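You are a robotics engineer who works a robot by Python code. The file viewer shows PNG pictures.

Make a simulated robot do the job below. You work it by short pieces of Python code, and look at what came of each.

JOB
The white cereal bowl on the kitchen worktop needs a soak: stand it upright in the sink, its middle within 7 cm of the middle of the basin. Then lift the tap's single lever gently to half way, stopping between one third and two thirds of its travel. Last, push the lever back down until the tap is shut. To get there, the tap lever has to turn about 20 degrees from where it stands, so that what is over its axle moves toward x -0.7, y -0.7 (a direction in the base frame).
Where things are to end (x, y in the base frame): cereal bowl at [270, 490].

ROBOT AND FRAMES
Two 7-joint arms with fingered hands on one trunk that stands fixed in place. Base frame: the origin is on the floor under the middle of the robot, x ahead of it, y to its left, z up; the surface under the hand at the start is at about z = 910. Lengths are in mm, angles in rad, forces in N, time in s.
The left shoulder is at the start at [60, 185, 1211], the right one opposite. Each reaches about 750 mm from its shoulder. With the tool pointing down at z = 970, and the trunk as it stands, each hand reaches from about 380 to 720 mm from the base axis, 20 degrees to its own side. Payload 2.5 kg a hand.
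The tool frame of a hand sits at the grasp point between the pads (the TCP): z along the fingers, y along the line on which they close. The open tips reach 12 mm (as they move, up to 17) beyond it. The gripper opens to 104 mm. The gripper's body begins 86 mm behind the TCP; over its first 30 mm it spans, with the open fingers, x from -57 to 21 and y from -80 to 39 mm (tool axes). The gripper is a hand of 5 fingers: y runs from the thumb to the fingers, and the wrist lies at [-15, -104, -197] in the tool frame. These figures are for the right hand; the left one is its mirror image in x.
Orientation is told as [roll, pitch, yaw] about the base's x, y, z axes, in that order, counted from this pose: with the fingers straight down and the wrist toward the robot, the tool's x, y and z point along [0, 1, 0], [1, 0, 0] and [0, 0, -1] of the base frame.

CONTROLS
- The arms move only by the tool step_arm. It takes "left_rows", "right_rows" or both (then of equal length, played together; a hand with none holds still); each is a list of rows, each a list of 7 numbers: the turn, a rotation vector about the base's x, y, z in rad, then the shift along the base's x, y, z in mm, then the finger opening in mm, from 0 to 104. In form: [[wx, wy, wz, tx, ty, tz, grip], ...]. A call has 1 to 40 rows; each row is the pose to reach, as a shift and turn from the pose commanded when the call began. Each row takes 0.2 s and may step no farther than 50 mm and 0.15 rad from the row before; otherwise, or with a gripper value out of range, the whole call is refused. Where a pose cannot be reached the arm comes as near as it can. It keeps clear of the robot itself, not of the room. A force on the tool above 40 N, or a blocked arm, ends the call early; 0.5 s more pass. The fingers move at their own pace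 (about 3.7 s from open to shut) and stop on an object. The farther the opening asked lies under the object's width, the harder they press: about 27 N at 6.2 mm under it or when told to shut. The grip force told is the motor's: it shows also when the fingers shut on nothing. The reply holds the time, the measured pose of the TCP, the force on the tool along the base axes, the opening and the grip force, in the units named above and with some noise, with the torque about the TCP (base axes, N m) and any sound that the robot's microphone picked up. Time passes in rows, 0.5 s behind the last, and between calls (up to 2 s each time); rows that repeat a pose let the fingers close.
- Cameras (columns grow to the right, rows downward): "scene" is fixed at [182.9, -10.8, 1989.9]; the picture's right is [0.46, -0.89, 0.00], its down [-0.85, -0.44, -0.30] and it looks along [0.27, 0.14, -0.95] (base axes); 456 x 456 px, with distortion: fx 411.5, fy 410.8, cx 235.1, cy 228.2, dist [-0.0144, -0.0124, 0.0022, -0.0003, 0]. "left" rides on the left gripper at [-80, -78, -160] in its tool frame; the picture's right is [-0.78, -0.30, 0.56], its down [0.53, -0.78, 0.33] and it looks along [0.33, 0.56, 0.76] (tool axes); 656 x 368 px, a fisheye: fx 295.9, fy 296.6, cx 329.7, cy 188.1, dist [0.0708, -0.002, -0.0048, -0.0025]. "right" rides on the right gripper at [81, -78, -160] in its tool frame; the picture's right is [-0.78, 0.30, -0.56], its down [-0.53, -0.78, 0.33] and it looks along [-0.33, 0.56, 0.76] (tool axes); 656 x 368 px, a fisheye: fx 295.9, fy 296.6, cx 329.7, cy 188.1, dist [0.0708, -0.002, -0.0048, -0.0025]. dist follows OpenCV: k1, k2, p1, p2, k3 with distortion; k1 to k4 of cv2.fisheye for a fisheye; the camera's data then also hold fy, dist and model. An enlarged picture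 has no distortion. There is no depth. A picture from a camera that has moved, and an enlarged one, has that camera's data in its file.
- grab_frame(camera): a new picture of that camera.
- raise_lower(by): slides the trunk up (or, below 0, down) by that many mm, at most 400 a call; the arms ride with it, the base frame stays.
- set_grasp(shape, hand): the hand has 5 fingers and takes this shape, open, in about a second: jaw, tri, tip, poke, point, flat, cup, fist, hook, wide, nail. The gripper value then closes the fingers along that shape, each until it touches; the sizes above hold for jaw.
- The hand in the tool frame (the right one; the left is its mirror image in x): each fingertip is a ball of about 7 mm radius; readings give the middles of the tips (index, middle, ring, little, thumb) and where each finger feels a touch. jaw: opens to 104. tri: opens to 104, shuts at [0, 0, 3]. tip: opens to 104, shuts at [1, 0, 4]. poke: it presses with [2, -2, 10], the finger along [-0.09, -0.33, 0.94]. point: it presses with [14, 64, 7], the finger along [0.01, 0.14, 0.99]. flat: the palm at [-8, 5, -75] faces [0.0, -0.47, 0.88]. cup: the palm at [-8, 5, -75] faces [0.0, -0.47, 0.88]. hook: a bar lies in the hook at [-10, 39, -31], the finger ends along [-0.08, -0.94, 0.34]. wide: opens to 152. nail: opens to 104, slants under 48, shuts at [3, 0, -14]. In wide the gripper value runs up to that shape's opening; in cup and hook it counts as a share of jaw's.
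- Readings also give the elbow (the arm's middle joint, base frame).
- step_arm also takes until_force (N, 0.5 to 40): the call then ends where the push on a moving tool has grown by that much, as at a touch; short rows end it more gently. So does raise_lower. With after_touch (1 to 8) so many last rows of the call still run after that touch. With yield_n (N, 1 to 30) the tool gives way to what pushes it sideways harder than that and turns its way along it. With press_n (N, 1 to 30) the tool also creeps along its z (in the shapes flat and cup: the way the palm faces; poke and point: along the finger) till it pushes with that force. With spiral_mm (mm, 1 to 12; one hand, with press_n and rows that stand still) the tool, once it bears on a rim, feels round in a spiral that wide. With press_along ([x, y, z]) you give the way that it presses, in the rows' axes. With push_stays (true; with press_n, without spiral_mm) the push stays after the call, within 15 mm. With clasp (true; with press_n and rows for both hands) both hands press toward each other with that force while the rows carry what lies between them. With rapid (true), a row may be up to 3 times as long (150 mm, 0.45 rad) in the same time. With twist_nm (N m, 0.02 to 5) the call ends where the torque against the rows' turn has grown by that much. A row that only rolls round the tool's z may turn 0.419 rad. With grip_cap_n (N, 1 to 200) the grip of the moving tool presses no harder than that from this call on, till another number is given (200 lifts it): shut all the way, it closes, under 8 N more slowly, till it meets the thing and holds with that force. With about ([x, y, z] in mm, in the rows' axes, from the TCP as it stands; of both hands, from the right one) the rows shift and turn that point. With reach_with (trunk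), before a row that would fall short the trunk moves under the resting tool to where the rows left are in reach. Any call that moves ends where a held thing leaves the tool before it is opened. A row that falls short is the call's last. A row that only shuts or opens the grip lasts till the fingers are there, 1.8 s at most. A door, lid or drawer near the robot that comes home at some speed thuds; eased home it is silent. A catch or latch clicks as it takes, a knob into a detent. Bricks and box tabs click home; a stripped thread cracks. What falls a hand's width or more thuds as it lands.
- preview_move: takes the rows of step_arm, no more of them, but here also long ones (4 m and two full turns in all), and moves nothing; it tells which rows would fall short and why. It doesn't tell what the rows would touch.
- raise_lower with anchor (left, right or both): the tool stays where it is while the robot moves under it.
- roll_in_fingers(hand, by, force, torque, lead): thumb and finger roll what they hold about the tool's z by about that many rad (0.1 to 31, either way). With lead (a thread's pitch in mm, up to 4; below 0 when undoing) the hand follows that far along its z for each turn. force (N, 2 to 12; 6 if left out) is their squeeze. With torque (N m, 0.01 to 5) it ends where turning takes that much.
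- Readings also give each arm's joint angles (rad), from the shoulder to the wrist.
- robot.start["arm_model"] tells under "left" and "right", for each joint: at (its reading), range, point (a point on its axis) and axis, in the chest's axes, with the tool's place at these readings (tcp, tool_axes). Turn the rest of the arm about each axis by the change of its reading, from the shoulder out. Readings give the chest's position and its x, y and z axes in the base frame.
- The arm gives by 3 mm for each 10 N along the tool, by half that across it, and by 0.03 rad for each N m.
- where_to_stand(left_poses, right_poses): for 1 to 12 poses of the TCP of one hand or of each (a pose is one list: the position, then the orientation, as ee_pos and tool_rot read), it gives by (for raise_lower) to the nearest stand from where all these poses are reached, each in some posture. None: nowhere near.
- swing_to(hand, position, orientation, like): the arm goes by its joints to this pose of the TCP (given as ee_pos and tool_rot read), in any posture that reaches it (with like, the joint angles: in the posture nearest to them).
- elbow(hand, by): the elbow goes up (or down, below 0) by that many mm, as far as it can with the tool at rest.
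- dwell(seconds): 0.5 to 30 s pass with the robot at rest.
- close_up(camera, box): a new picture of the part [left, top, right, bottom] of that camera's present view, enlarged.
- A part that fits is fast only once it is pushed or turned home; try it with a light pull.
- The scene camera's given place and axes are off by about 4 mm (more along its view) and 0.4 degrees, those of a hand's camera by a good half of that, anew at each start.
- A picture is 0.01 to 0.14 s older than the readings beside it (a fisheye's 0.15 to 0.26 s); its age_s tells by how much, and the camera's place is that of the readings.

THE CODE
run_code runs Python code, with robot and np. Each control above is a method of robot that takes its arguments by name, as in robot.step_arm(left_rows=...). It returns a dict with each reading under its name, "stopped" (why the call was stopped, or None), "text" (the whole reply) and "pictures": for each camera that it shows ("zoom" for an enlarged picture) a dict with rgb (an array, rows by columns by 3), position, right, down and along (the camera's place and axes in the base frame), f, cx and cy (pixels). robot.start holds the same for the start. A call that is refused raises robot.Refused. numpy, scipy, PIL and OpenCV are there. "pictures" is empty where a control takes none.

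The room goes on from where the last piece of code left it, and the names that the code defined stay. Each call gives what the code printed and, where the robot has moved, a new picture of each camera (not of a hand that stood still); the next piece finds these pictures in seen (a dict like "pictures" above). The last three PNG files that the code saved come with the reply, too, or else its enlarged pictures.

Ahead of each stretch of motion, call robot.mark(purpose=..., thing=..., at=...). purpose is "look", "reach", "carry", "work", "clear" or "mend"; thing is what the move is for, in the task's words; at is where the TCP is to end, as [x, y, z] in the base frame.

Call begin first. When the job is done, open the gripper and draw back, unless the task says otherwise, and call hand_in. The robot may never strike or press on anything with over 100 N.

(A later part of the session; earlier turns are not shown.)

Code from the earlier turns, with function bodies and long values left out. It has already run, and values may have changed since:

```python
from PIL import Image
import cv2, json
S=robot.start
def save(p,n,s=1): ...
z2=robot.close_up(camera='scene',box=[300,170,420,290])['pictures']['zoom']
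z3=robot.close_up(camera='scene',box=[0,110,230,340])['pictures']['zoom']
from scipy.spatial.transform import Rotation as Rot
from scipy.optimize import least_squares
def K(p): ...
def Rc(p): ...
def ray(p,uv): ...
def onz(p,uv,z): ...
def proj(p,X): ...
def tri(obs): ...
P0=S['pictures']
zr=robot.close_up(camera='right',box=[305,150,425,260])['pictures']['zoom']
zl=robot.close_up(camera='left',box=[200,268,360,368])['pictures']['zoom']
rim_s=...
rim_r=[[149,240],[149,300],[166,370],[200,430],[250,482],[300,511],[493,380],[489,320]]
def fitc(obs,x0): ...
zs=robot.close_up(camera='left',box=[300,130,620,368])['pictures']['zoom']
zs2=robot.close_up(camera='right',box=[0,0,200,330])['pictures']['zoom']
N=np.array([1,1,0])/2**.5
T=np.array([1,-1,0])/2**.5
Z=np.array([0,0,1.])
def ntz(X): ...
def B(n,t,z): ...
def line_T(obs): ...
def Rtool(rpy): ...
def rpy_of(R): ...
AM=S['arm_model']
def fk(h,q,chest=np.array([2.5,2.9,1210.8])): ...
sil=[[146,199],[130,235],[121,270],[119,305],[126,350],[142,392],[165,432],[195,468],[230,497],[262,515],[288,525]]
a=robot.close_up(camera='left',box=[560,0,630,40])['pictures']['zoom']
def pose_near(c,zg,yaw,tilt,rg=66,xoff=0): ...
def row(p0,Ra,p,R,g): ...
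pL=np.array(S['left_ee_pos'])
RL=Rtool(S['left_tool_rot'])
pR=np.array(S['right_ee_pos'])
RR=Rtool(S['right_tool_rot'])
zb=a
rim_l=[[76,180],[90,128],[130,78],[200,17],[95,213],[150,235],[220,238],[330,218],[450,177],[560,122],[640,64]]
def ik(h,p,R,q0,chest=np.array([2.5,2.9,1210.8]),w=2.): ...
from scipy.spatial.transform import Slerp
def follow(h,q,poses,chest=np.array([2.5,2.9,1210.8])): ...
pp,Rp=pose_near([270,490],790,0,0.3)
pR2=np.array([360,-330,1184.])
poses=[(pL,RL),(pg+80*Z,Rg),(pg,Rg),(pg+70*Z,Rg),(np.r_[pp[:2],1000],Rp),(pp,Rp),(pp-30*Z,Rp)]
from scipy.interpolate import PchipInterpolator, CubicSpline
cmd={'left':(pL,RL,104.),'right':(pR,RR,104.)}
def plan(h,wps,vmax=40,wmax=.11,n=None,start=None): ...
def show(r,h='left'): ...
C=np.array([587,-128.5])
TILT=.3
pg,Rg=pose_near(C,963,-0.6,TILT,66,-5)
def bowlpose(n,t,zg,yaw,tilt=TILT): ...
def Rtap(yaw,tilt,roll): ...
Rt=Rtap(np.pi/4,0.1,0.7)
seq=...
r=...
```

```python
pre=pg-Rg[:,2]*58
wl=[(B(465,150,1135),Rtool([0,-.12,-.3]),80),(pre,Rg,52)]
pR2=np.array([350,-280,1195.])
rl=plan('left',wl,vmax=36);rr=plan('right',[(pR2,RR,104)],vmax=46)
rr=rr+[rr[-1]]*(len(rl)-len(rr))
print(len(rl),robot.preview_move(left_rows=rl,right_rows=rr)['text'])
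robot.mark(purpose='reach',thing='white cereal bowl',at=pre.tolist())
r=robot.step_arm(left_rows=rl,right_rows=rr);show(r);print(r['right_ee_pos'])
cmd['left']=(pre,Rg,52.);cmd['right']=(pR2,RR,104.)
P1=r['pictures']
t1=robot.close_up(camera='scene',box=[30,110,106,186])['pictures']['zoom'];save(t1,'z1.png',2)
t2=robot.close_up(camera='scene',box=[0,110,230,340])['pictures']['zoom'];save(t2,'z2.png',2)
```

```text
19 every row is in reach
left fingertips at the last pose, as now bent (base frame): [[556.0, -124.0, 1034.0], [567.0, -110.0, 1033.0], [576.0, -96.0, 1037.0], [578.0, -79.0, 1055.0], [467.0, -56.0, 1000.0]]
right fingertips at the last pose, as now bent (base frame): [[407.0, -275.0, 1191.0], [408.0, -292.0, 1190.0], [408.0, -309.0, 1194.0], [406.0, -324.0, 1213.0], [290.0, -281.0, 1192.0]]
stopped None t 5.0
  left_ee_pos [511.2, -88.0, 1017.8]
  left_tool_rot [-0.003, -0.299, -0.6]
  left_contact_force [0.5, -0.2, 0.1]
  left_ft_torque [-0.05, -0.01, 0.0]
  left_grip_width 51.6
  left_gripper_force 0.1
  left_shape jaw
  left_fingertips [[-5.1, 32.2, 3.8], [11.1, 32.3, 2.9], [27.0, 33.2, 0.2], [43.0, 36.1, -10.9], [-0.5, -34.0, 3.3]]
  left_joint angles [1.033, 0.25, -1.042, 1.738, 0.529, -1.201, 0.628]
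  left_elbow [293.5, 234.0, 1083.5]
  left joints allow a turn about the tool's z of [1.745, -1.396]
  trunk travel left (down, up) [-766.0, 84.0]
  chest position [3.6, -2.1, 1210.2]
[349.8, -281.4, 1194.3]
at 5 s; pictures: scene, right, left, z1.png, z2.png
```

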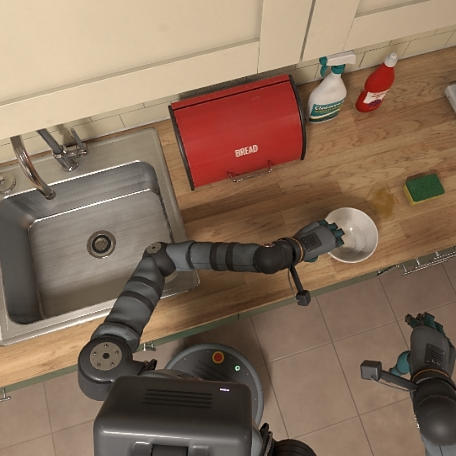

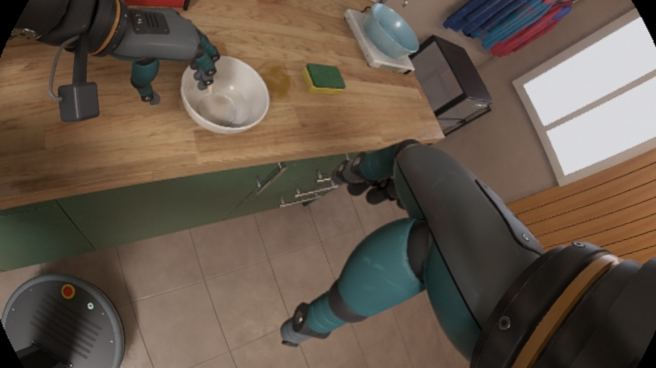

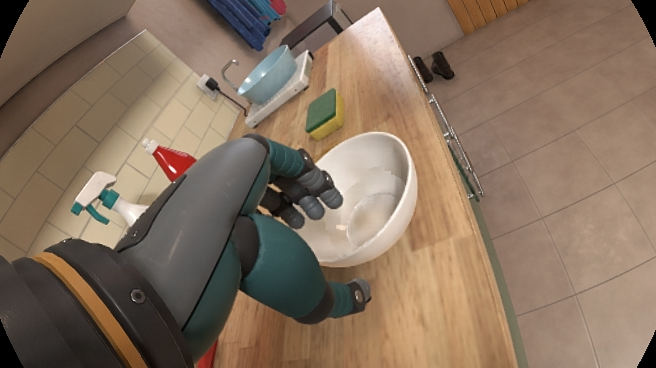

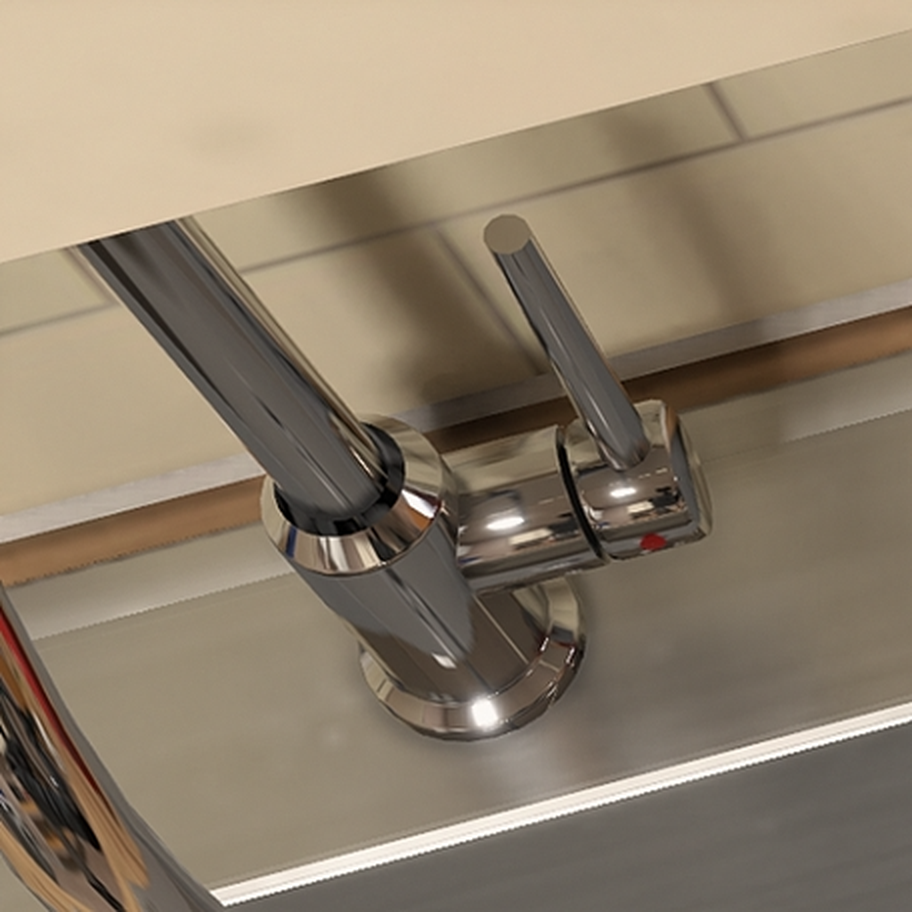

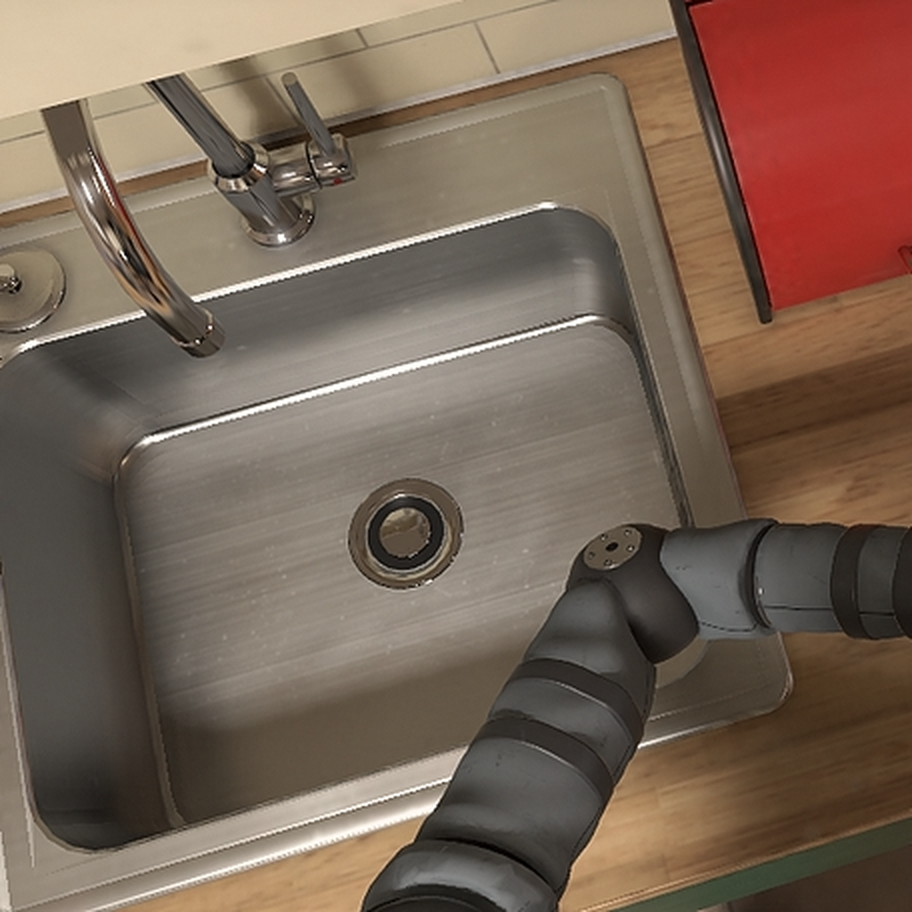

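```python
b1=robot.close_up(camera='left',box=[270,110,450,320])['pictures']['zoom']
b2=robot.close_up(camera='right',box=[120,20,290,150])['pictures']['zoom']
def overlay(p,Xs,n,s=1):
    im=np.asarray(p['rgb']).astype(np.uint8).copy()
    if s!=1: im=cv2.resize(im,None,fx=s,fy=s,interpolation=cv2.INTER_CUBIC)
    for u in np.atleast_2d(proj(p,Xs)): cv2.circle(im,(int(round((u[0]+.5)*s-.5)),int(round((u[1]+.5)*s-.5))),2,(255,0,0),-1)
    Image.fromarray(im).save(n)
th=np.linspace(0,2*np.pi,48,endpoint=False)
def circ(c,z,r): return np.c_[c[0]+r*np.cos(th),c[1]+r*np.sin(th),z+0*th]
overlay(b1,circ(C,984,74),'z1.png');overlay(b2,circ(C,984,74),'z2.png')
print(ntz(onz(t2,np.array([[33,800],[5,600],[110,850],[400,785],[300,268],[640,330]])/2,912)))
print('tap base',ntz(onz(t1,[472/2,645/2],914)))
print('outlet',ntz(tri([(t2,[205/2,340/2]),(zl,[480,341])])[0]))
```

```text
[[ 409.28  -391.641  912.   ]
 [ 550.094 -391.074  912.   ]
 [ 362.    -348.305  912.   ]
 [ 346.442 -159.624  912.   ]
 [ 734.584 -152.692  912.   ]
 [ 612.877   71.516  912.   ]]
tap base [ 780.298 -160.004  914.   ]
outlet [ 665.857 -207.086  974.221]
at 5 s; pictures: z1.png, z2.png
```

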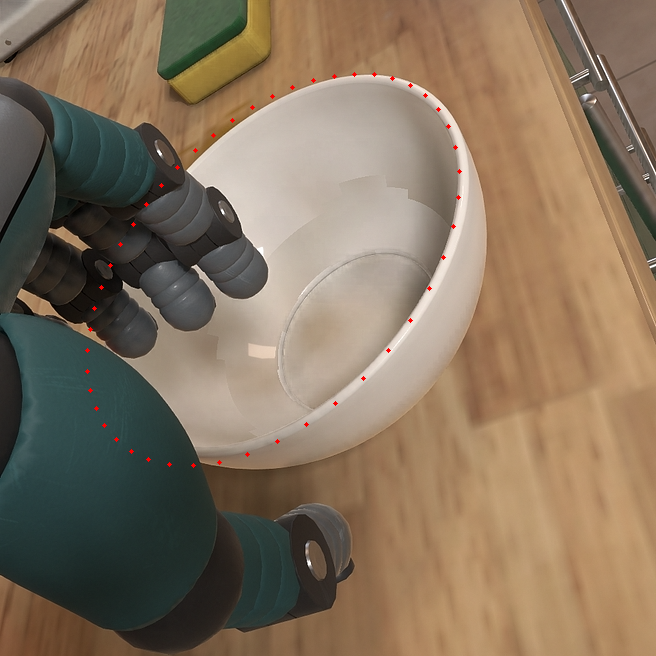

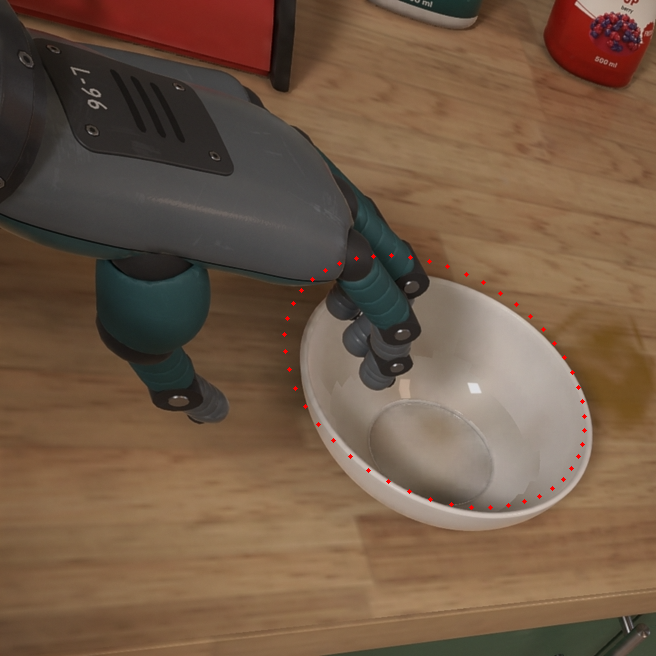

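```python
rim_b1=[[190,165],[240,121],[300,88],[360,74],[410,83],[450,113],[468,160],[466,205],[445,265],[405,328],[355,383],[300,425],[250,449],[205,458]]
rim_b2=[[302,360],[312,320],[435,278],[490,293],[540,328],[578,380],[591,430],[580,475],[545,505],[490,515],[430,504],[375,477],[330,433],[308,395]]
print(fitc([(z2,rim_s),(zr,rim_r),(b1,rim_b1),(b2,rim_b2)],[570,-130,980,75]))
print(fitc([(z2,rim_s),(zr,rim_r),(b1,rim_b1),(b2,rim_b2),(zb,rim_l)],[570,-130,980,75]))
print(fitc([(z2,rim_s),(b1,rim_b1)],[570,-130,980,75]))
print(fitc([(zb,rim_l),(b1,rim_b1)],[570,-130,980,75]))
print(fitc([(zr,rim_r),(b2,rim_b2)],[570,-130,980,75]))
def tips(r,h='left'): return np.array(r[h+'_fingertips'])@Rtool(r[h+'_tool_rot']).T+np.array(r[h+'_ee_pos'])
overlay(b1,tips(r),'z1.png');overlay(b2,tips(r),'z2.png')
```

```text
(array([ 590.275, -132.787,  978.013,   73.972]), array([ 3.9,  3.2,  1.3,  0.5, -0.6, -1.5, -2.5, -2.4, -1.2,  0.2,  1.6,  2.9, -0.1,  0.7,  1.4,  0.6, -0.7, -2. ,  0.4,  1.5,  0.2,  0.7,  0.6,  0.4, -0.3,
        0.1,  0.4,  0. , -0.9, -1.8, -1.6, -0.7,  0.1,  0.6, -2.3, -4. , -4.7, -0.4,  0.8,  0.7,  1. ,  1.6,  1.4,  0.6,  0.5,  0.8, -0.3, -0.8]))
(array([ 591.016, -132.352,  979.045,   74.003]), array([ 4. ,  2.6,  0.3, -0.7, -1.9, -2.5, -2.7, -2. , -0.3,  1.3,  2.6,  3.6,  0.3,  1.4,  2.5,  1.9,  0.7, -0.7, -0.4,  0.2, -2.2, -1.3, -0.8, -0.2, -0.2,
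        0.9,  1.6,  1.5,  0.7, -0.2, -0.1,  0.5,  0.9,  1. , -2.1, -4.4, -6.6, -2.4, -0.9, -0.4,  0.6,  1.9,  2.3,  2. ,  2. ,  2.2,  0.7, -0.2,  2.9,  4.4,
        4.8,  6.3,  1. , -0.9, -2. , -4. , -5.3, -6.3, -7.8]))
(array([ 588.253, -130.599,  980.66 ,   73.843]), array([ 1.7,  1.5,  0.3,  0.4,  0.2,  0.2, -0.4, -0.8, -0.3,  0.1,  0.4,  1. , -1.8, -0.6,  0.1,  0.6,  0.4,  1.1,  1.4,  1. , -0.2, -1.4, -1.6, -1.3, -1. ,
       -1. ]))
(array([ 595.049, -133.657,  977.162,   74.424]), array([ 0.6,  1.8,  2.3,  4.1, -0.8, -1.9, -2.2, -3.3, -3.8, -4.2, -5.4, -3.5, -2.6, -1.8, -0.8, -0.2,  1.5,  2.7,  3. ,  2.5,  1.8,  2. ,  2.6,  3. ,  2.9]))
(array([ 592.506, -134.673,  975.027,   74.277]), array([ 0.2,  0.8,  1.6,  0.8, -0.5, -1.8,  0.8,  1.9, -0.3, -1.5, -2.7,  0.8,  1. , -0.2, -0.7, -0.5, -0.7, -0.9, -0.3,  0.9,  0.7,  0.7]))
at 5 s; pictures: z1.png, z2.png
```

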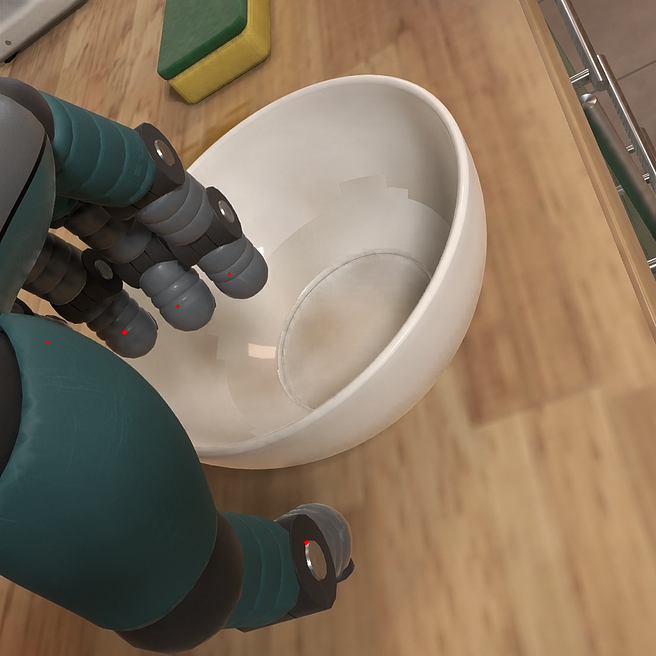

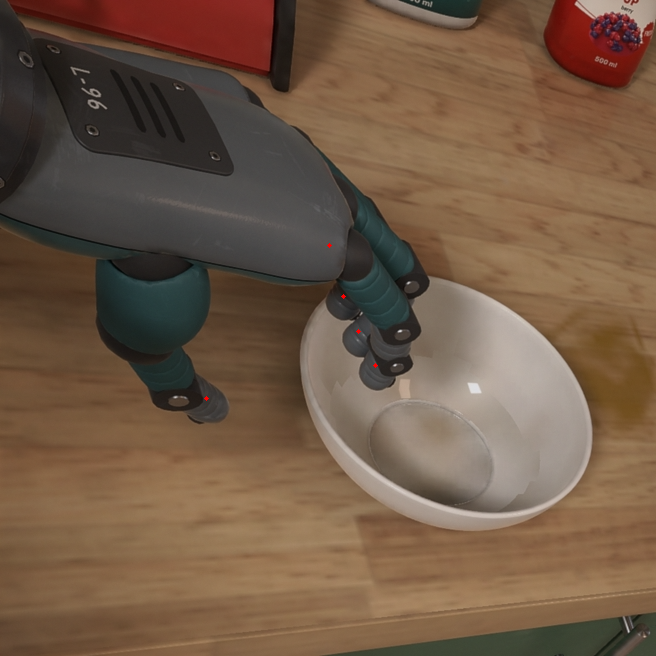

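```python
C=np.array([589.5,-132])
pg,Rg=pose_near(C,957,-0.6,TILT,64,-5)
def go(wps,h='left',vmax=40,wmax=.11,n=None,extra=None,**kw):
    rows=plan(h,wps,vmax,wmax,n)
    g=wps[-1][2]
    if extra:
        rows=rows+[rows[-1][:6]+[e] for e in extra];g=extra[-1]
    r=robot.step_arm(**{h+'_rows':rows},**kw)
    if r['stopped']: cmd[h]=(np.array(r[h+'_ee_pos']),Rtool(r[h+'_tool_rot']),g)
    else: cmd[h]=(np.array(wps[-1][0]),wps[-1][1],g)
    show(r,h);return r
robot.mark(purpose='reach',thing='white cereal bowl',at=pg.tolist())
r=go([(pg,Rg,40)],vmax=16,extra=[0])
P2=r['pictures']
b3=robot.close_up(camera='left',box=[250,90,490,340])['pictures']['zoom'];save(b3,'z1.png')
b4=robot.close_up(camera='right',box=[120,20,290,150])['pictures']['zoom'];save(b4,'z2.png')
```

```text
stopped None t 9.2
  left_ee_pos [529.7, -102.1, 958.1]
  left_tool_rot [-0.001, -0.295, -0.603]
  left_contact_force [-0.2, 0.5, 0.6]
  left_ft_torque [0.04, 0.01, -0.02]
  left_grip_width 8.2
  left_gripper_force 27.2
  left_shape jaw
  left_fingertips [[-6.1, 11.7, 2.8], [10.7, 8.9, 4.6], [26.8, 10.7, 0.3], [42.1, 18.8, -11.5], [-1.1, -9.0, 2.6]]
  left_touch [[-6.8, 7.9, 3.3], [11.0, 5.5, 4.4], [28.4, 6.1, -0.1], None, [0.5, -5.5, 3.0]]
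  left_joint angles [0.96, 0.202, -1.112, 1.559, 0.443, -1.011, 0.614]
  left_elbow [284.5, 220.5, 1063.9]
  left joints allow a turn about the tool's z of [1.571, -1.222]
  trunk travel left (down, up) [-766.0, 84.0]
  chest position [3.3, -2.4, 1209.8]
at 9 s; pictures: scene, left, z1.png, z2.png
```

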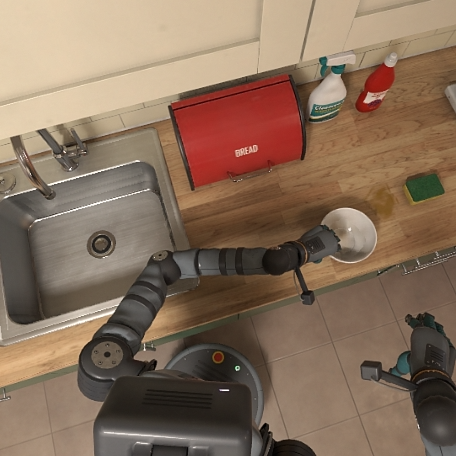

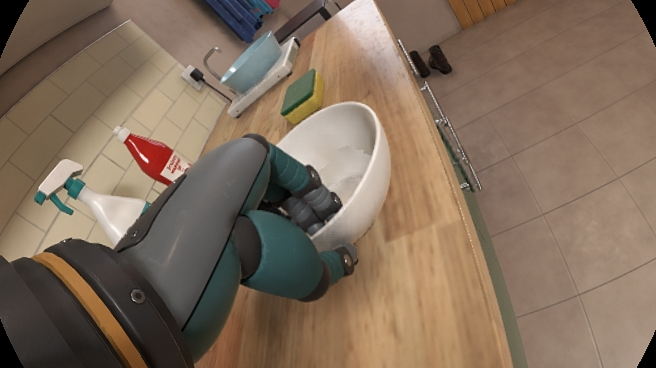

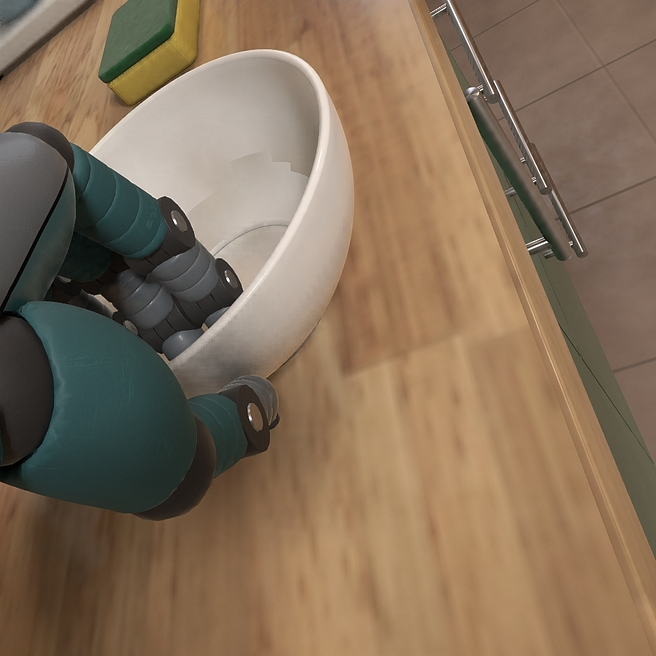

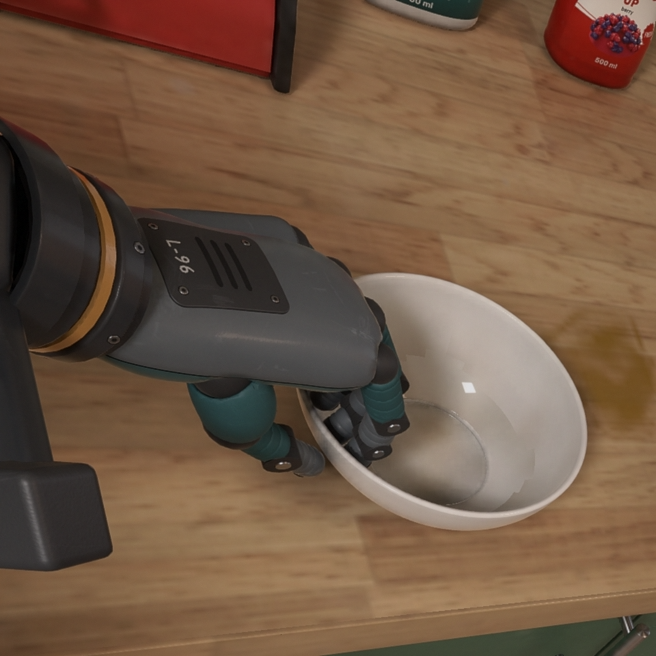

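```python
pp,Rp=bowlpose(537,-140,787,-.45)
robot.mark(purpose='carry',thing='white cereal bowl',at=pp.tolist())
r=go([(pg+55*Z,Rg,0)],vmax=13)
P3=r['pictures']
b5=robot.close_up(camera='left',box=[250,90,490,340])['pictures']['zoom'];save(b5,'z1.png')
b6=robot.close_up(camera='right',box=[120,0,290,150])['pictures']['zoom'];save(b6,'z2.png')
```

```text
stopped None t 11.3
  left_ee_pos [530.9, -101.3, 1013.7]
  left_tool_rot [0.002, -0.296, -0.601]
  left_contact_force [0.3, -0.2, -3.4]
  left_ft_torque [0.02, 0.15, 0.01]
  left_grip_width 8.0
  left_gripper_force 27.2
  left_shape jaw
  left_fingertips [[-5.7, 11.1, 1.1], [11.5, 4.9, 1.1], [27.7, 6.6, -1.2], [42.5, 14.6, -12.0], [-1.9, -6.9, 1.7]]
  left_touch [[-9.0, 18.7, -18.5], [12.6, 1.2, 0.2], [27.1, 2.1, -3.9], [43.4, 12.5, -15.6], [-0.4, -4.4, -2.5]]
  left_joint angles [1.058, 0.188, -1.056, 1.611, 0.527, -1.145, 0.6]
  left_elbow [300.5, 217.6, 1090.2]
  left joints allow a turn about the tool's z of [1.571, -1.222]
  trunk travel left (down, up) [-766.0, 84.0]
  chest position [4.2, -2.8, 1211.0]
at 11 s; pictures: scene, left, z1.png, z2.png
```

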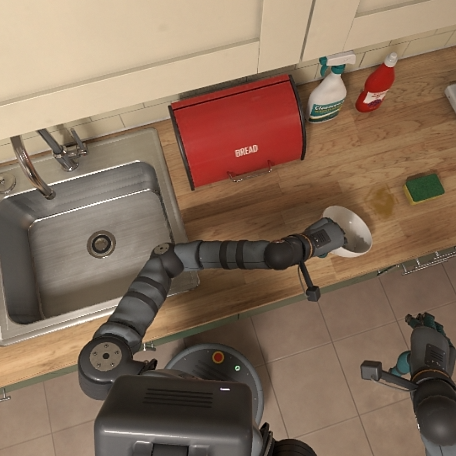

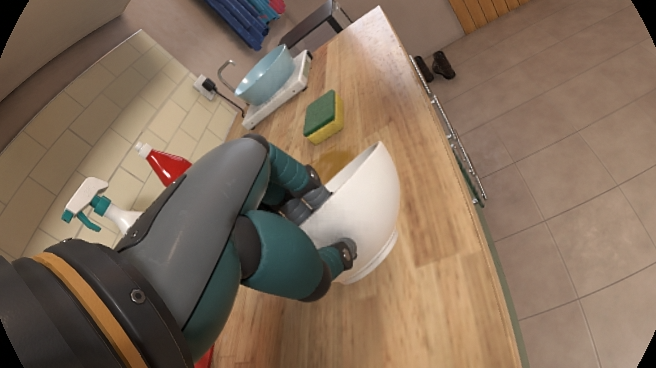

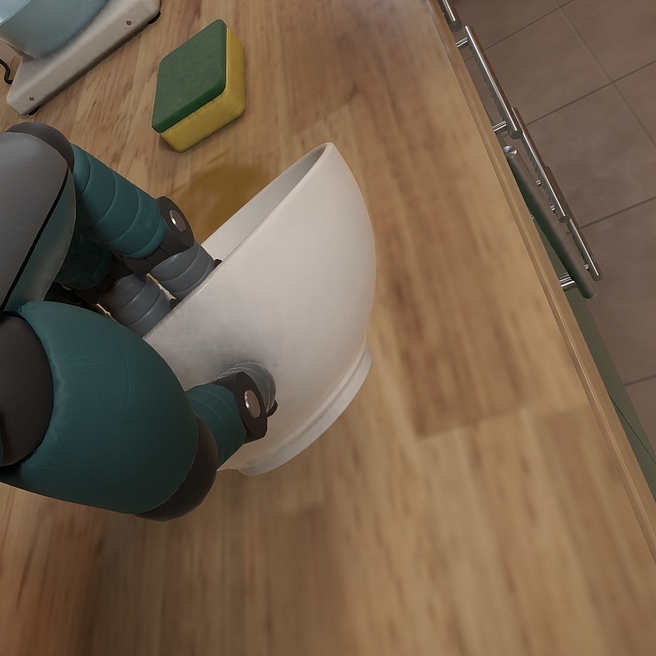

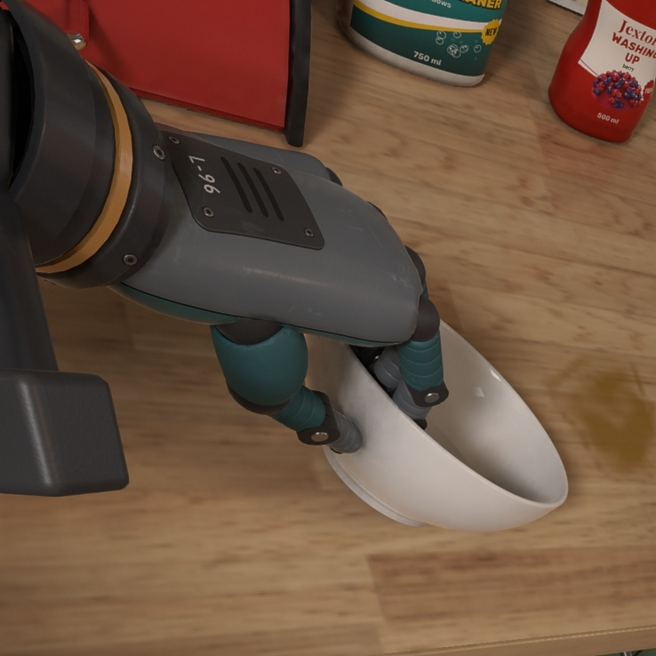

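```python
def fitbowl(obs,x0,rr=74):
    # obs: (pic, uvs, depth below rim, radius)
    tt=np.linspace(0,2*np.pi,1500)
    def res(x):
        R=Rot.from_rotvec([x[3],x[4],0]).as_matrix();out=[]
        for p,uvs,dz,rad in obs:
            X=np.c_[rad*np.cos(tt),rad*np.sin(tt),-dz+0*tt]@R.T+x[:3]-np.array(p['position'])
            for d in np.atleast_2d(ray(p,uvs)): out.append(np.linalg.norm(np.cross(X,d),axis=1).min())
        return out
    s=least_squares(res,x0,x_scale=[1,1,1,.01,.01],diff_step=None);return s.x,np.round(s.fun,1)
o=[(b5,[[205,242],[250,200],[290,165],[318,146],[331,144],[320,162],[290,200],[250,240],[200,286],[150,334]],0,74),
   (b6,[[445,323],[490,364],[530,412],[558,458],[568,487],[555,507],[520,502],[470,468],[420,425],[380,383],[352,348]],0,74)]
x,e=fitbowl(o,[590,-140,990,.35,.5]);print(x,e,np.degrees(np.linalg.norm(x[3:])))
Rb=Rot.from_rotvec([x[3],x[4],0]).as_matrix();pT=np.array(r['left_ee_pos']);RT=Rtool(r['left_tool_rot'])
cb=RT.T@(x[:3]-pT);ab=RT.T@Rb[:,2];print('centre in tool',cb,'axis in tool',ab,'axis',Rb[:,2])
prof=[(0,74),(8,72),(16,69),(24,65),(32,60),(40,54),(48,47),(58,39),(66,38)]
BP=np.vstack([circ([0,0],-d,q) for d,q in prof]);BW=BP@Rb.T+x[:3]
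print([ (d,round(BW[i*48:(i+1)*48,2].min())) for i,(d,q) in enumerate(prof)])
overlay(b5,BW,'z1.png');overlay(b6,BW,'z2.png')
```

```text
[ 588.9   -123.931 1004.205    0.197    0.516] [0.9 1.4 1.5 0.4 0.8 0.1 1.2 1.1 0.7 1.  0.5 0.3 1.1 1.6 0.8 0.3 1.4 0.6 1.2 1.4 1.3] 31.6411662707806
centre in tool [14.078 55.227 26.797] axis in tool [ 0.124  0.736 -0.665] axis [ 0.49  -0.187  0.851]
[(0, 965), (8, 960), (16, 954), (24, 950), (32, 945), (40, 942), (48, 939), (58, 934), (66, 928)]
at 11 s; pictures: z1.png, z2.png
```

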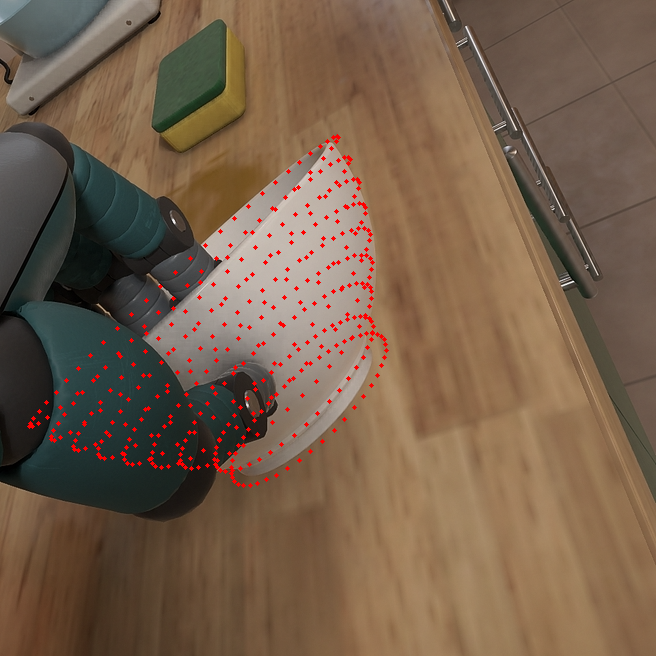

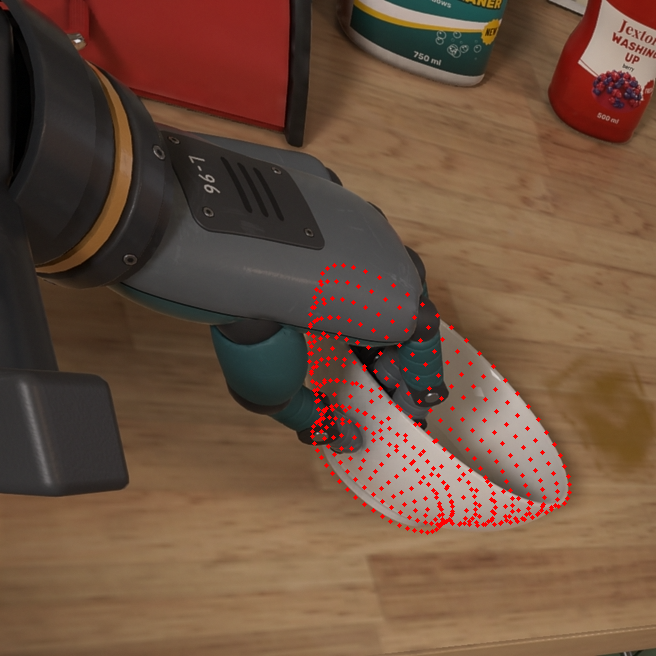

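```python
def ont(p,uv,t):
    d=np.atleast_2d(ray(p,uv));o=np.array(p['position'],float);return (o+d*((t-o@T)/(d@T))[:,None]).squeeze()
print(ntz(ont(t2,np.array([[205,342],[150,287],[105,220],[75,155],[66,105],[170,85],[238,170]])/2,-160)))
print(ntz(ont(zl,[[485,341],[400,330],[300,322],[170,310]],-160)))
```

```text
[[ 589.533 -160.    1114.306]
 [ 594.249 -160.    1182.245]
 [ 613.345 -160.    1226.48 ]
 [ 639.737 -160.    1249.744]
 [ 669.818 -160.    1250.194]
 [ 784.146 -160.    1088.592]
 [ 779.102 -160.     985.522]]
[[ 583.292 -160.    1099.55 ]
 [ 592.279 -160.    1127.305]
 [ 599.266 -160.    1158.537]
 [ 607.778 -160.    1192.743]]
at 11 s; pictures: none, as the robot has not moved
```

```python
# hand as spheres (left tool frame): centre, radius
def hand_spheres(g):
    s=[([15,-104,-197],36),([15,-75,-160],34),([15,-45,-120],34),([-80,-78,-160],28),([-40,-78,-160],15),([0,-38,-55],22),([0,-g/2-20,-18],12),([0,-g/2-7,3],8)]
    for xx in(-8,12,30,46):
        s+=[([xx,-10,-90],20),([xx,25,-60],16),([xx,g*.3+32,-22],11),([xx,g/2+7,3 if xx<40 else -12],8)]
    return np.array([a for a,b in s],float),np.array([b for a,b in s],float)
aa=np.linspace(0,np.pi,20)
SP=np.vstack([[[781,-160,z] for z in range(990,1160,8)],np.c_[683+98*np.cos(aa),-160+0*aa,1155+98*np.sin(aa)],[[585,-160,z] for z in range(1100,1160,8)]])
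def d_counter(Q):
    q=np.abs(Q[:,:2]-[540,-160])-np.array([192,231])+50
    sd=np.linalg.norm(np.maximum(q,0),axis=1)+np.minimum(q.max(1),0)-50
    return np.where(sd>0,Q[:,2]-915,np.where(Q[:,2]>915,np.hypot(sd,Q[:,2]-915),-sd))
def d_box(Q,lo,hi): return np.linalg.norm(np.maximum(np.maximum(np.array(lo)-Q,Q-np.array(hi)),0),axis=1)
BT=(BW-pT)@RT
def clear(p,R,g,bowl=False):
    c,rad=hand_spheres(g)
    if bowl: c=np.vstack([c,BT]);rad=np.r_[rad,np.zeros(len(BT))]
    Q=ntz(c@R.T+p)
    return dict(spout=(np.linalg.norm(Q[:,None]-SP[None],axis=2).min(1)-rad-13).min(),counter=(d_counter(Q)-rad).min(),bread=(d_box(Q,[570,150,900],[850,500,1100])-rad).min(),wall=(835-Q[:,0]-rad).min())
def check(rows,bowl=False,start=None,every=1):
    p0,Ra,_=start or cmd['left']
    for rw in rows[::-1][::every][::-1]:
        p=p0+rw[3:6];R=Rot.from_rotvec(rw[:3]).as_matrix()@Ra
        print(np.round(ntz(p)),{k:round(v) for k,v in clear(p,R,rw[6],bowl).items()})
Y=lambda yaw,t=TILT:Rtool([0,-t,yaw])
wc=[(B(345,390,1042),Y(-.63),0),(B(415,230,1048),Y(-.7),0),(B(450,50,1045),Y(-.7),0),(B(470,-80,1010),Y(-.6),0),(B(510,-165,935),Y(-.48),0),(B(528,-178,860),Y(-.45),0)]
rows=plan('left',wc,vmax=28);print(len(rows));check(rows,True,every=2)
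print(robot.preview_move(left_rows=rows)['text'])
for zf in(720,740,760): print(zf,clear(B(516,-208,zf+47),Y(-.45),8),clear(B(516,-208,zf+47),Y(-.45,.2),8))
b7=robot.close_up(camera='left',box=[250,90,490,340])['pictures']['zoom'];save(b7,'z1.png')
```

```text
31
[ 311.  443. 1016.] {'spout': 481, 'counter': 16, 'bread': 162, 'wall': 427}
[ 331.  413. 1035.] {'spout': 445, 'counter': 34, 'bread': 143, 'wall': 408}
[ 357.  369. 1044.] {'spout': 393, 'counter': 43, 'bread': 118, 'wall': 383}
[ 380.  321. 1046.] {'spout': 337, 'counter': 46, 'bread': 96, 'wall': 361}
[ 401.  270. 1048.] {'spout': 281, 'counter': 47, 'bread': 76, 'wall': 341}
[ 419.  219. 1048.] {'spout': 229, 'counter': 48, 'bread': 59, 'wall': 324}
[ 431.  166. 1048.] {'spout': 181, 'counter': 47, 'bread': 47, 'wall': 312}
[ 440.  112. 1047.] {'spout': 138, 'counter': 46, 'bread': 38, 'wall': 303}
[ 448.   59. 1045.] {'spout': 104, 'counter': 45, 'bread': 37, 'wall': 294}
[ 456.    5. 1039.] {'spout': 85, 'counter': 40, 'bread': 62, 'wall': 286}
[ 462.  -48. 1023.] {'spout': 75, 'counter': 48, 'bread': 101, 'wall': 277}
[ 475.  -94. 1003.] {'spout': 44, 'counter': 61, 'bread': 136, 'wall': 262}
[ 494. -139.  971.] {'spout': 44, 'counter': 90, 'bread': 174, 'wall': 240}
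[ 511. -166.  931.] {'spout': 77, 'counter': 118, 'bread': 200, 'wall': 221}
[ 524. -177.  885.] {'spout': 118, 'counter': 88, 'bread': 216, 'wall': 208}
[ 528. -178.  860.] {'spout': 136, 'counter': 71, 'bread': 224, 'wall': 203}
every row is in reach
left fingertips at the last pose, as now bent (base frame): [[253.0, 489.0, 862.0], [255.0, 506.0, 861.0], [262.0, 519.0, 864.0], [273.0, 531.0, 877.0], [239.0, 498.0, 858.0]]
720 {'spout': np.float64(229.23327741172864), 'counter': np.float64(-5.236655056710692), 'bread': np.float64(338.8220432983769), 'wall': np.float64(255.88618270320626)} {'spout': np.float64(213.26590941235338), 'counter': np.float64(15.07039713308157), 'bread': np.float64(336.84367611116664), 'wall': np.float64(254.90485798661848)}
740 {'spout': np.float64(212.68924183615604), 'counter': np.float64(5.533972440622684), 'bread': np.float64(333.5327181738304), 'wall': np.float64(255.88618270320626)} {'spout': np.float64(198.9568289518266), 'counter': np.float64(27.12404993829368), 'bread': np.float64(331.3609945630555), 'wall': np.float64(254.90485798661848)}
760 {'spout': np.float64(196.66407429338045), 'counter': np.float64(21.47832931894424), 'bread': np.float64(329.33825204793624), 'wall': np.float64(255.88618270320626)} {'spout': np.float64(184.62292615191166), 'counter': np.float64(37.877925758834024), 'bread': np.float64(326.9746709235454), 'wall': np.float64(254.90485798661848)}
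at 11 s; pictures: scene, z1.png
```

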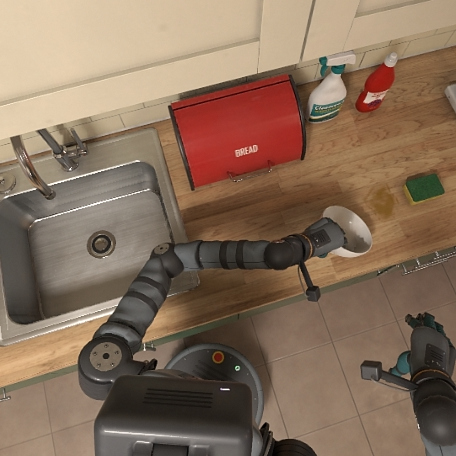

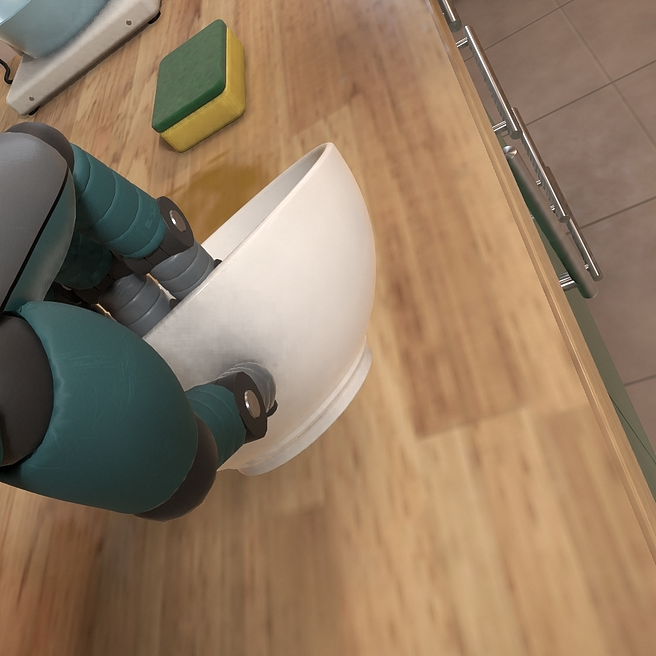

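```python
wc[-2]=(B(510,-160,935),Y(-.48),0);wc[-1]=(B(528,-173,868),Y(-.45),0)
robot.mark(purpose='carry',thing='white cereal bowl',at=B(516,-205,788).tolist())
r=go(wc,vmax=28)
P4=r['pictures']
b8=robot.close_up(camera='left',box=[250,90,490,340])['pictures']['zoom'];save(b8,'z1.png')
t3=robot.close_up(camera='scene',box=[0,110,230,340])['pictures']['zoom'];save(t3,'z2.png',2)
```

```text
stopped None t 18.0
  left_ee_pos [248.3, 496.1, 870.7]
  left_tool_rot [-0.001, -0.298, -0.453]
  left_contact_force [-0.1, 0.3, -2.7]
  left_ft_torque [-0.03, 0.13, -0.03]
  left_grip_width 6.4
  left_gripper_force 27.1
  left_shape jaw
  left_fingertips [[-6.0, 10.2, 2.0], [10.0, 5.4, 2.5], [26.3, 5.7, -2.1], [41.7, 15.6, -12.9], [-1.1, -7.1, 1.0]]
  left_touch [[-7.3, 5.4, 0.8], [9.9, 0.2, 0.0], [26.0, 2.2, -3.3], [44.4, 11.6, -16.1], [2.0, -4.3, -2.0]]
  left_joint angles [2.068, 2.175, -2.349, 1.344, 2.429, -0.995, -1.676]
  left_elbow [-57.4, 416.9, 1131.4]
  left joints allow a turn about the tool's z of [1.047, -1.396]
  trunk travel left (down, up) [-766.0, 84.0]
  chest position [2.3, 0.8, 1211.4]
at 18 s; pictures: scene, left, z1.png, z2.png
```

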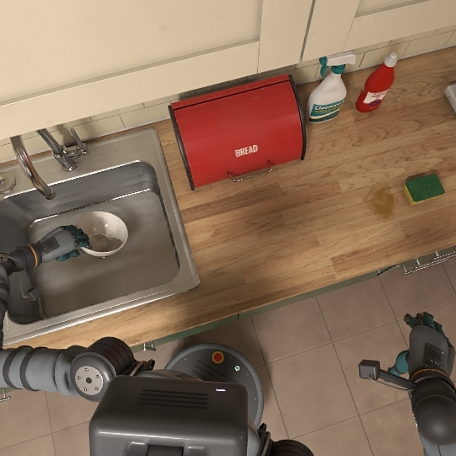

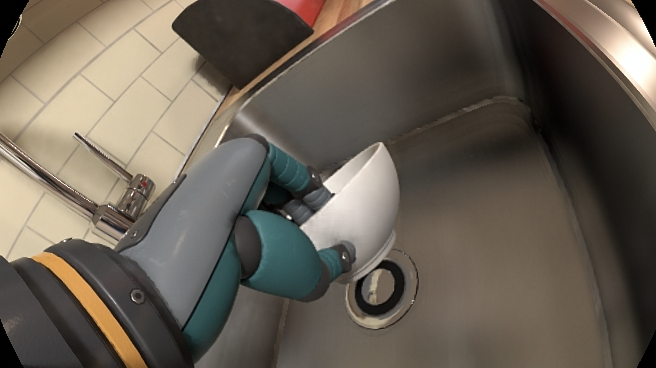

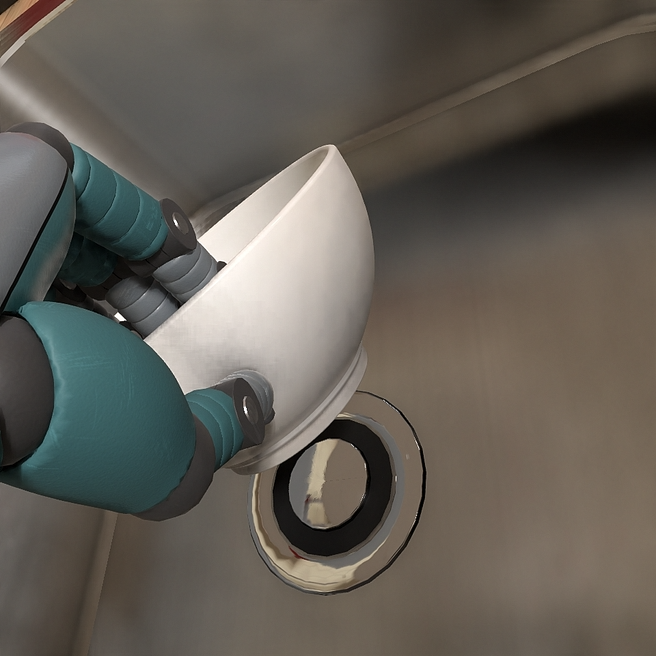

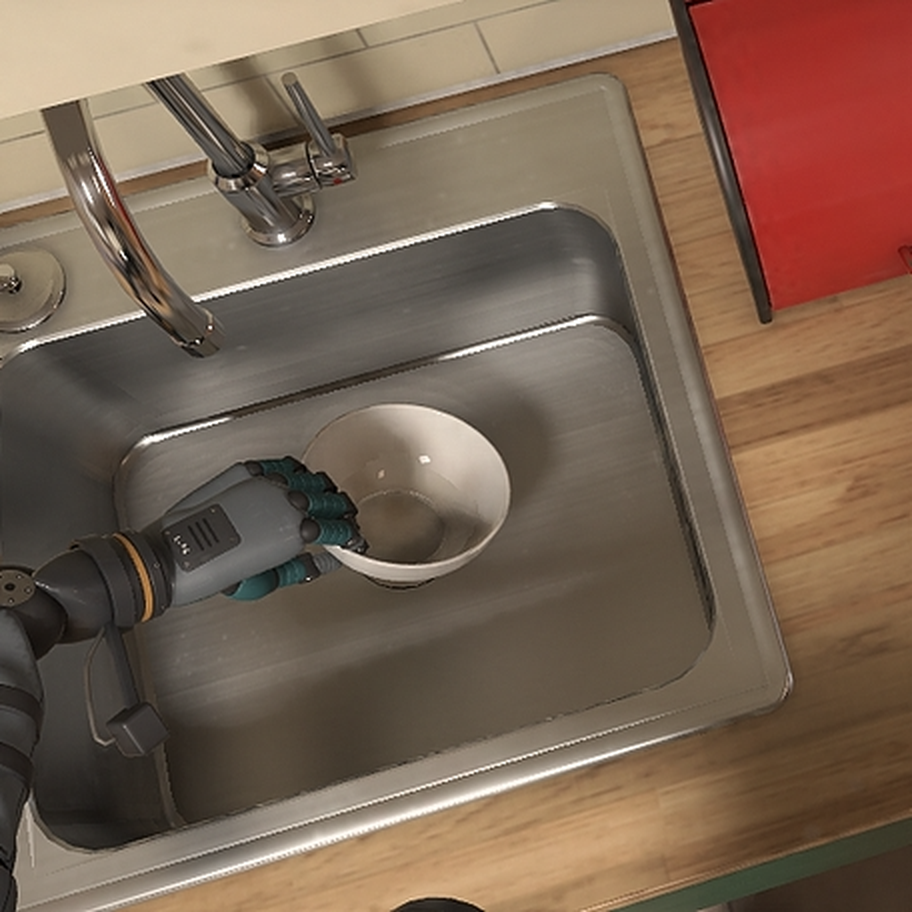

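```python
for o in ([(z3,[203,266]),(b8,[332,485])],[(zs,[179,374]),(b8,[332,485])],[(z3,[203,266]),(zs,[179,374]),(zs2,[14,323]),(b8,[332,485])]): print(tri(o))
l1=robot.close_up(camera='left',box=[60,120,175,245])['pictures']['zoom'];save(l1,'z1.png')
```

```text
(array([292.508, 516.224, 745.063]), [4.314629324663176, 4.314629324663106])
(array([293.152, 511.566, 739.349]), [1.6373629335308104, 1.6373629335308568])
(array([293.698, 513.952, 740.277]), [7.996758356654133, 4.245539773385683, 2.998528376917423, 0.9828173941119785])
at 18 s; pictures: z1.png
```

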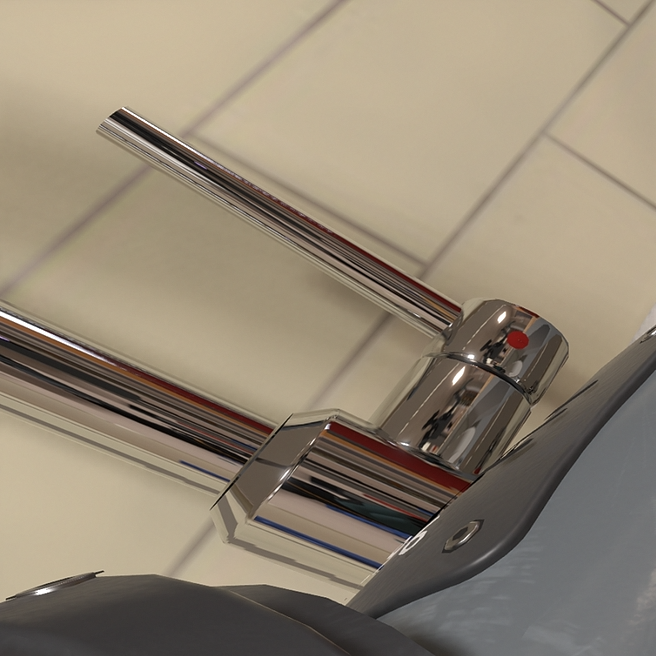

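```python
for nm,o in (('top',[(t1,[508/2,235/2]),(l1,[111,120])]),('dot',[(t1,[653/2,542/2]),(l1,[518,340])]),('root',[(t1,[627/2,450/2]),(l1,[462,328])])):
    X,e=tri(o);print(nm,X,ntz(X),e)
r=go([(B(528,-173,817),Y(-.45),0)],vmax=5.5,until_force=1.8)
b9=robot.close_up(camera='left',box=[250,90,490,340])['pictures']['zoom'];save(b9,'z1.png')
```

```text
top [ 487.15   615.417 1067.808] [ 779.633  -90.699 1067.808] [1.5950702865875743, 1.5950702865876]
dot [469.334 609.253 962.454] [762.676 -98.938 962.454] [2.4184493138360756, 2.4184493138361676]
root [483.073 619.822 975.245] [779.865 -96.696 975.245] [2.8577449579907213, 2.8577449579904295]
stopped stopped in row 12 (left hand): the force on the tool changed by as much as was asked; the commanded pose now lies on the row's line, as far along as the tool got t 20.9
  left_ee_pos [249.0, 496.7, 824.4]
  left_tool_rot [0.001, -0.3, -0.453]
  left_contact_force [0.7, -0.2, -2.3]
  left_ft_torque [0.01, 0.12, -0.01]
  left_grip_width 6.4
  left_gripper_force 27.3
  left_shape jaw
  left_fingertips [[-6.0, 10.2, 2.0], [10.0, 5.4, 2.5], [26.2, 6.9, -2.8], [41.8, 14.2, -12.9], [-1.1, -7.1, 1.0]]
  left_touch [[-6.8, 5.6, 1.0], [9.2, -0.4, -0.4], [26.8, 2.2, -4.9], [43.9, 11.0, -16.1], [1.6, -4.4, -3.1]]
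  left_joint angles [2.372, 2.271, -2.473, 1.192, 2.224, -1.087, -1.7]
  left_elbow [-42.7, 397.8, 1084.6]
  left joints allow a turn about the tool's z of [0.698, -1.396]
  trunk travel left (down, up) [-767.0, 83.0]
  chest position [2.3, 0.6, 1211.4]
  stopped in row 12 (left hand) the force on the tool changed by as much as was asked; the commanded pose now lies on the row's line, as far along as the tool got
at 21 s; pictures: scene, left, z1.png
```

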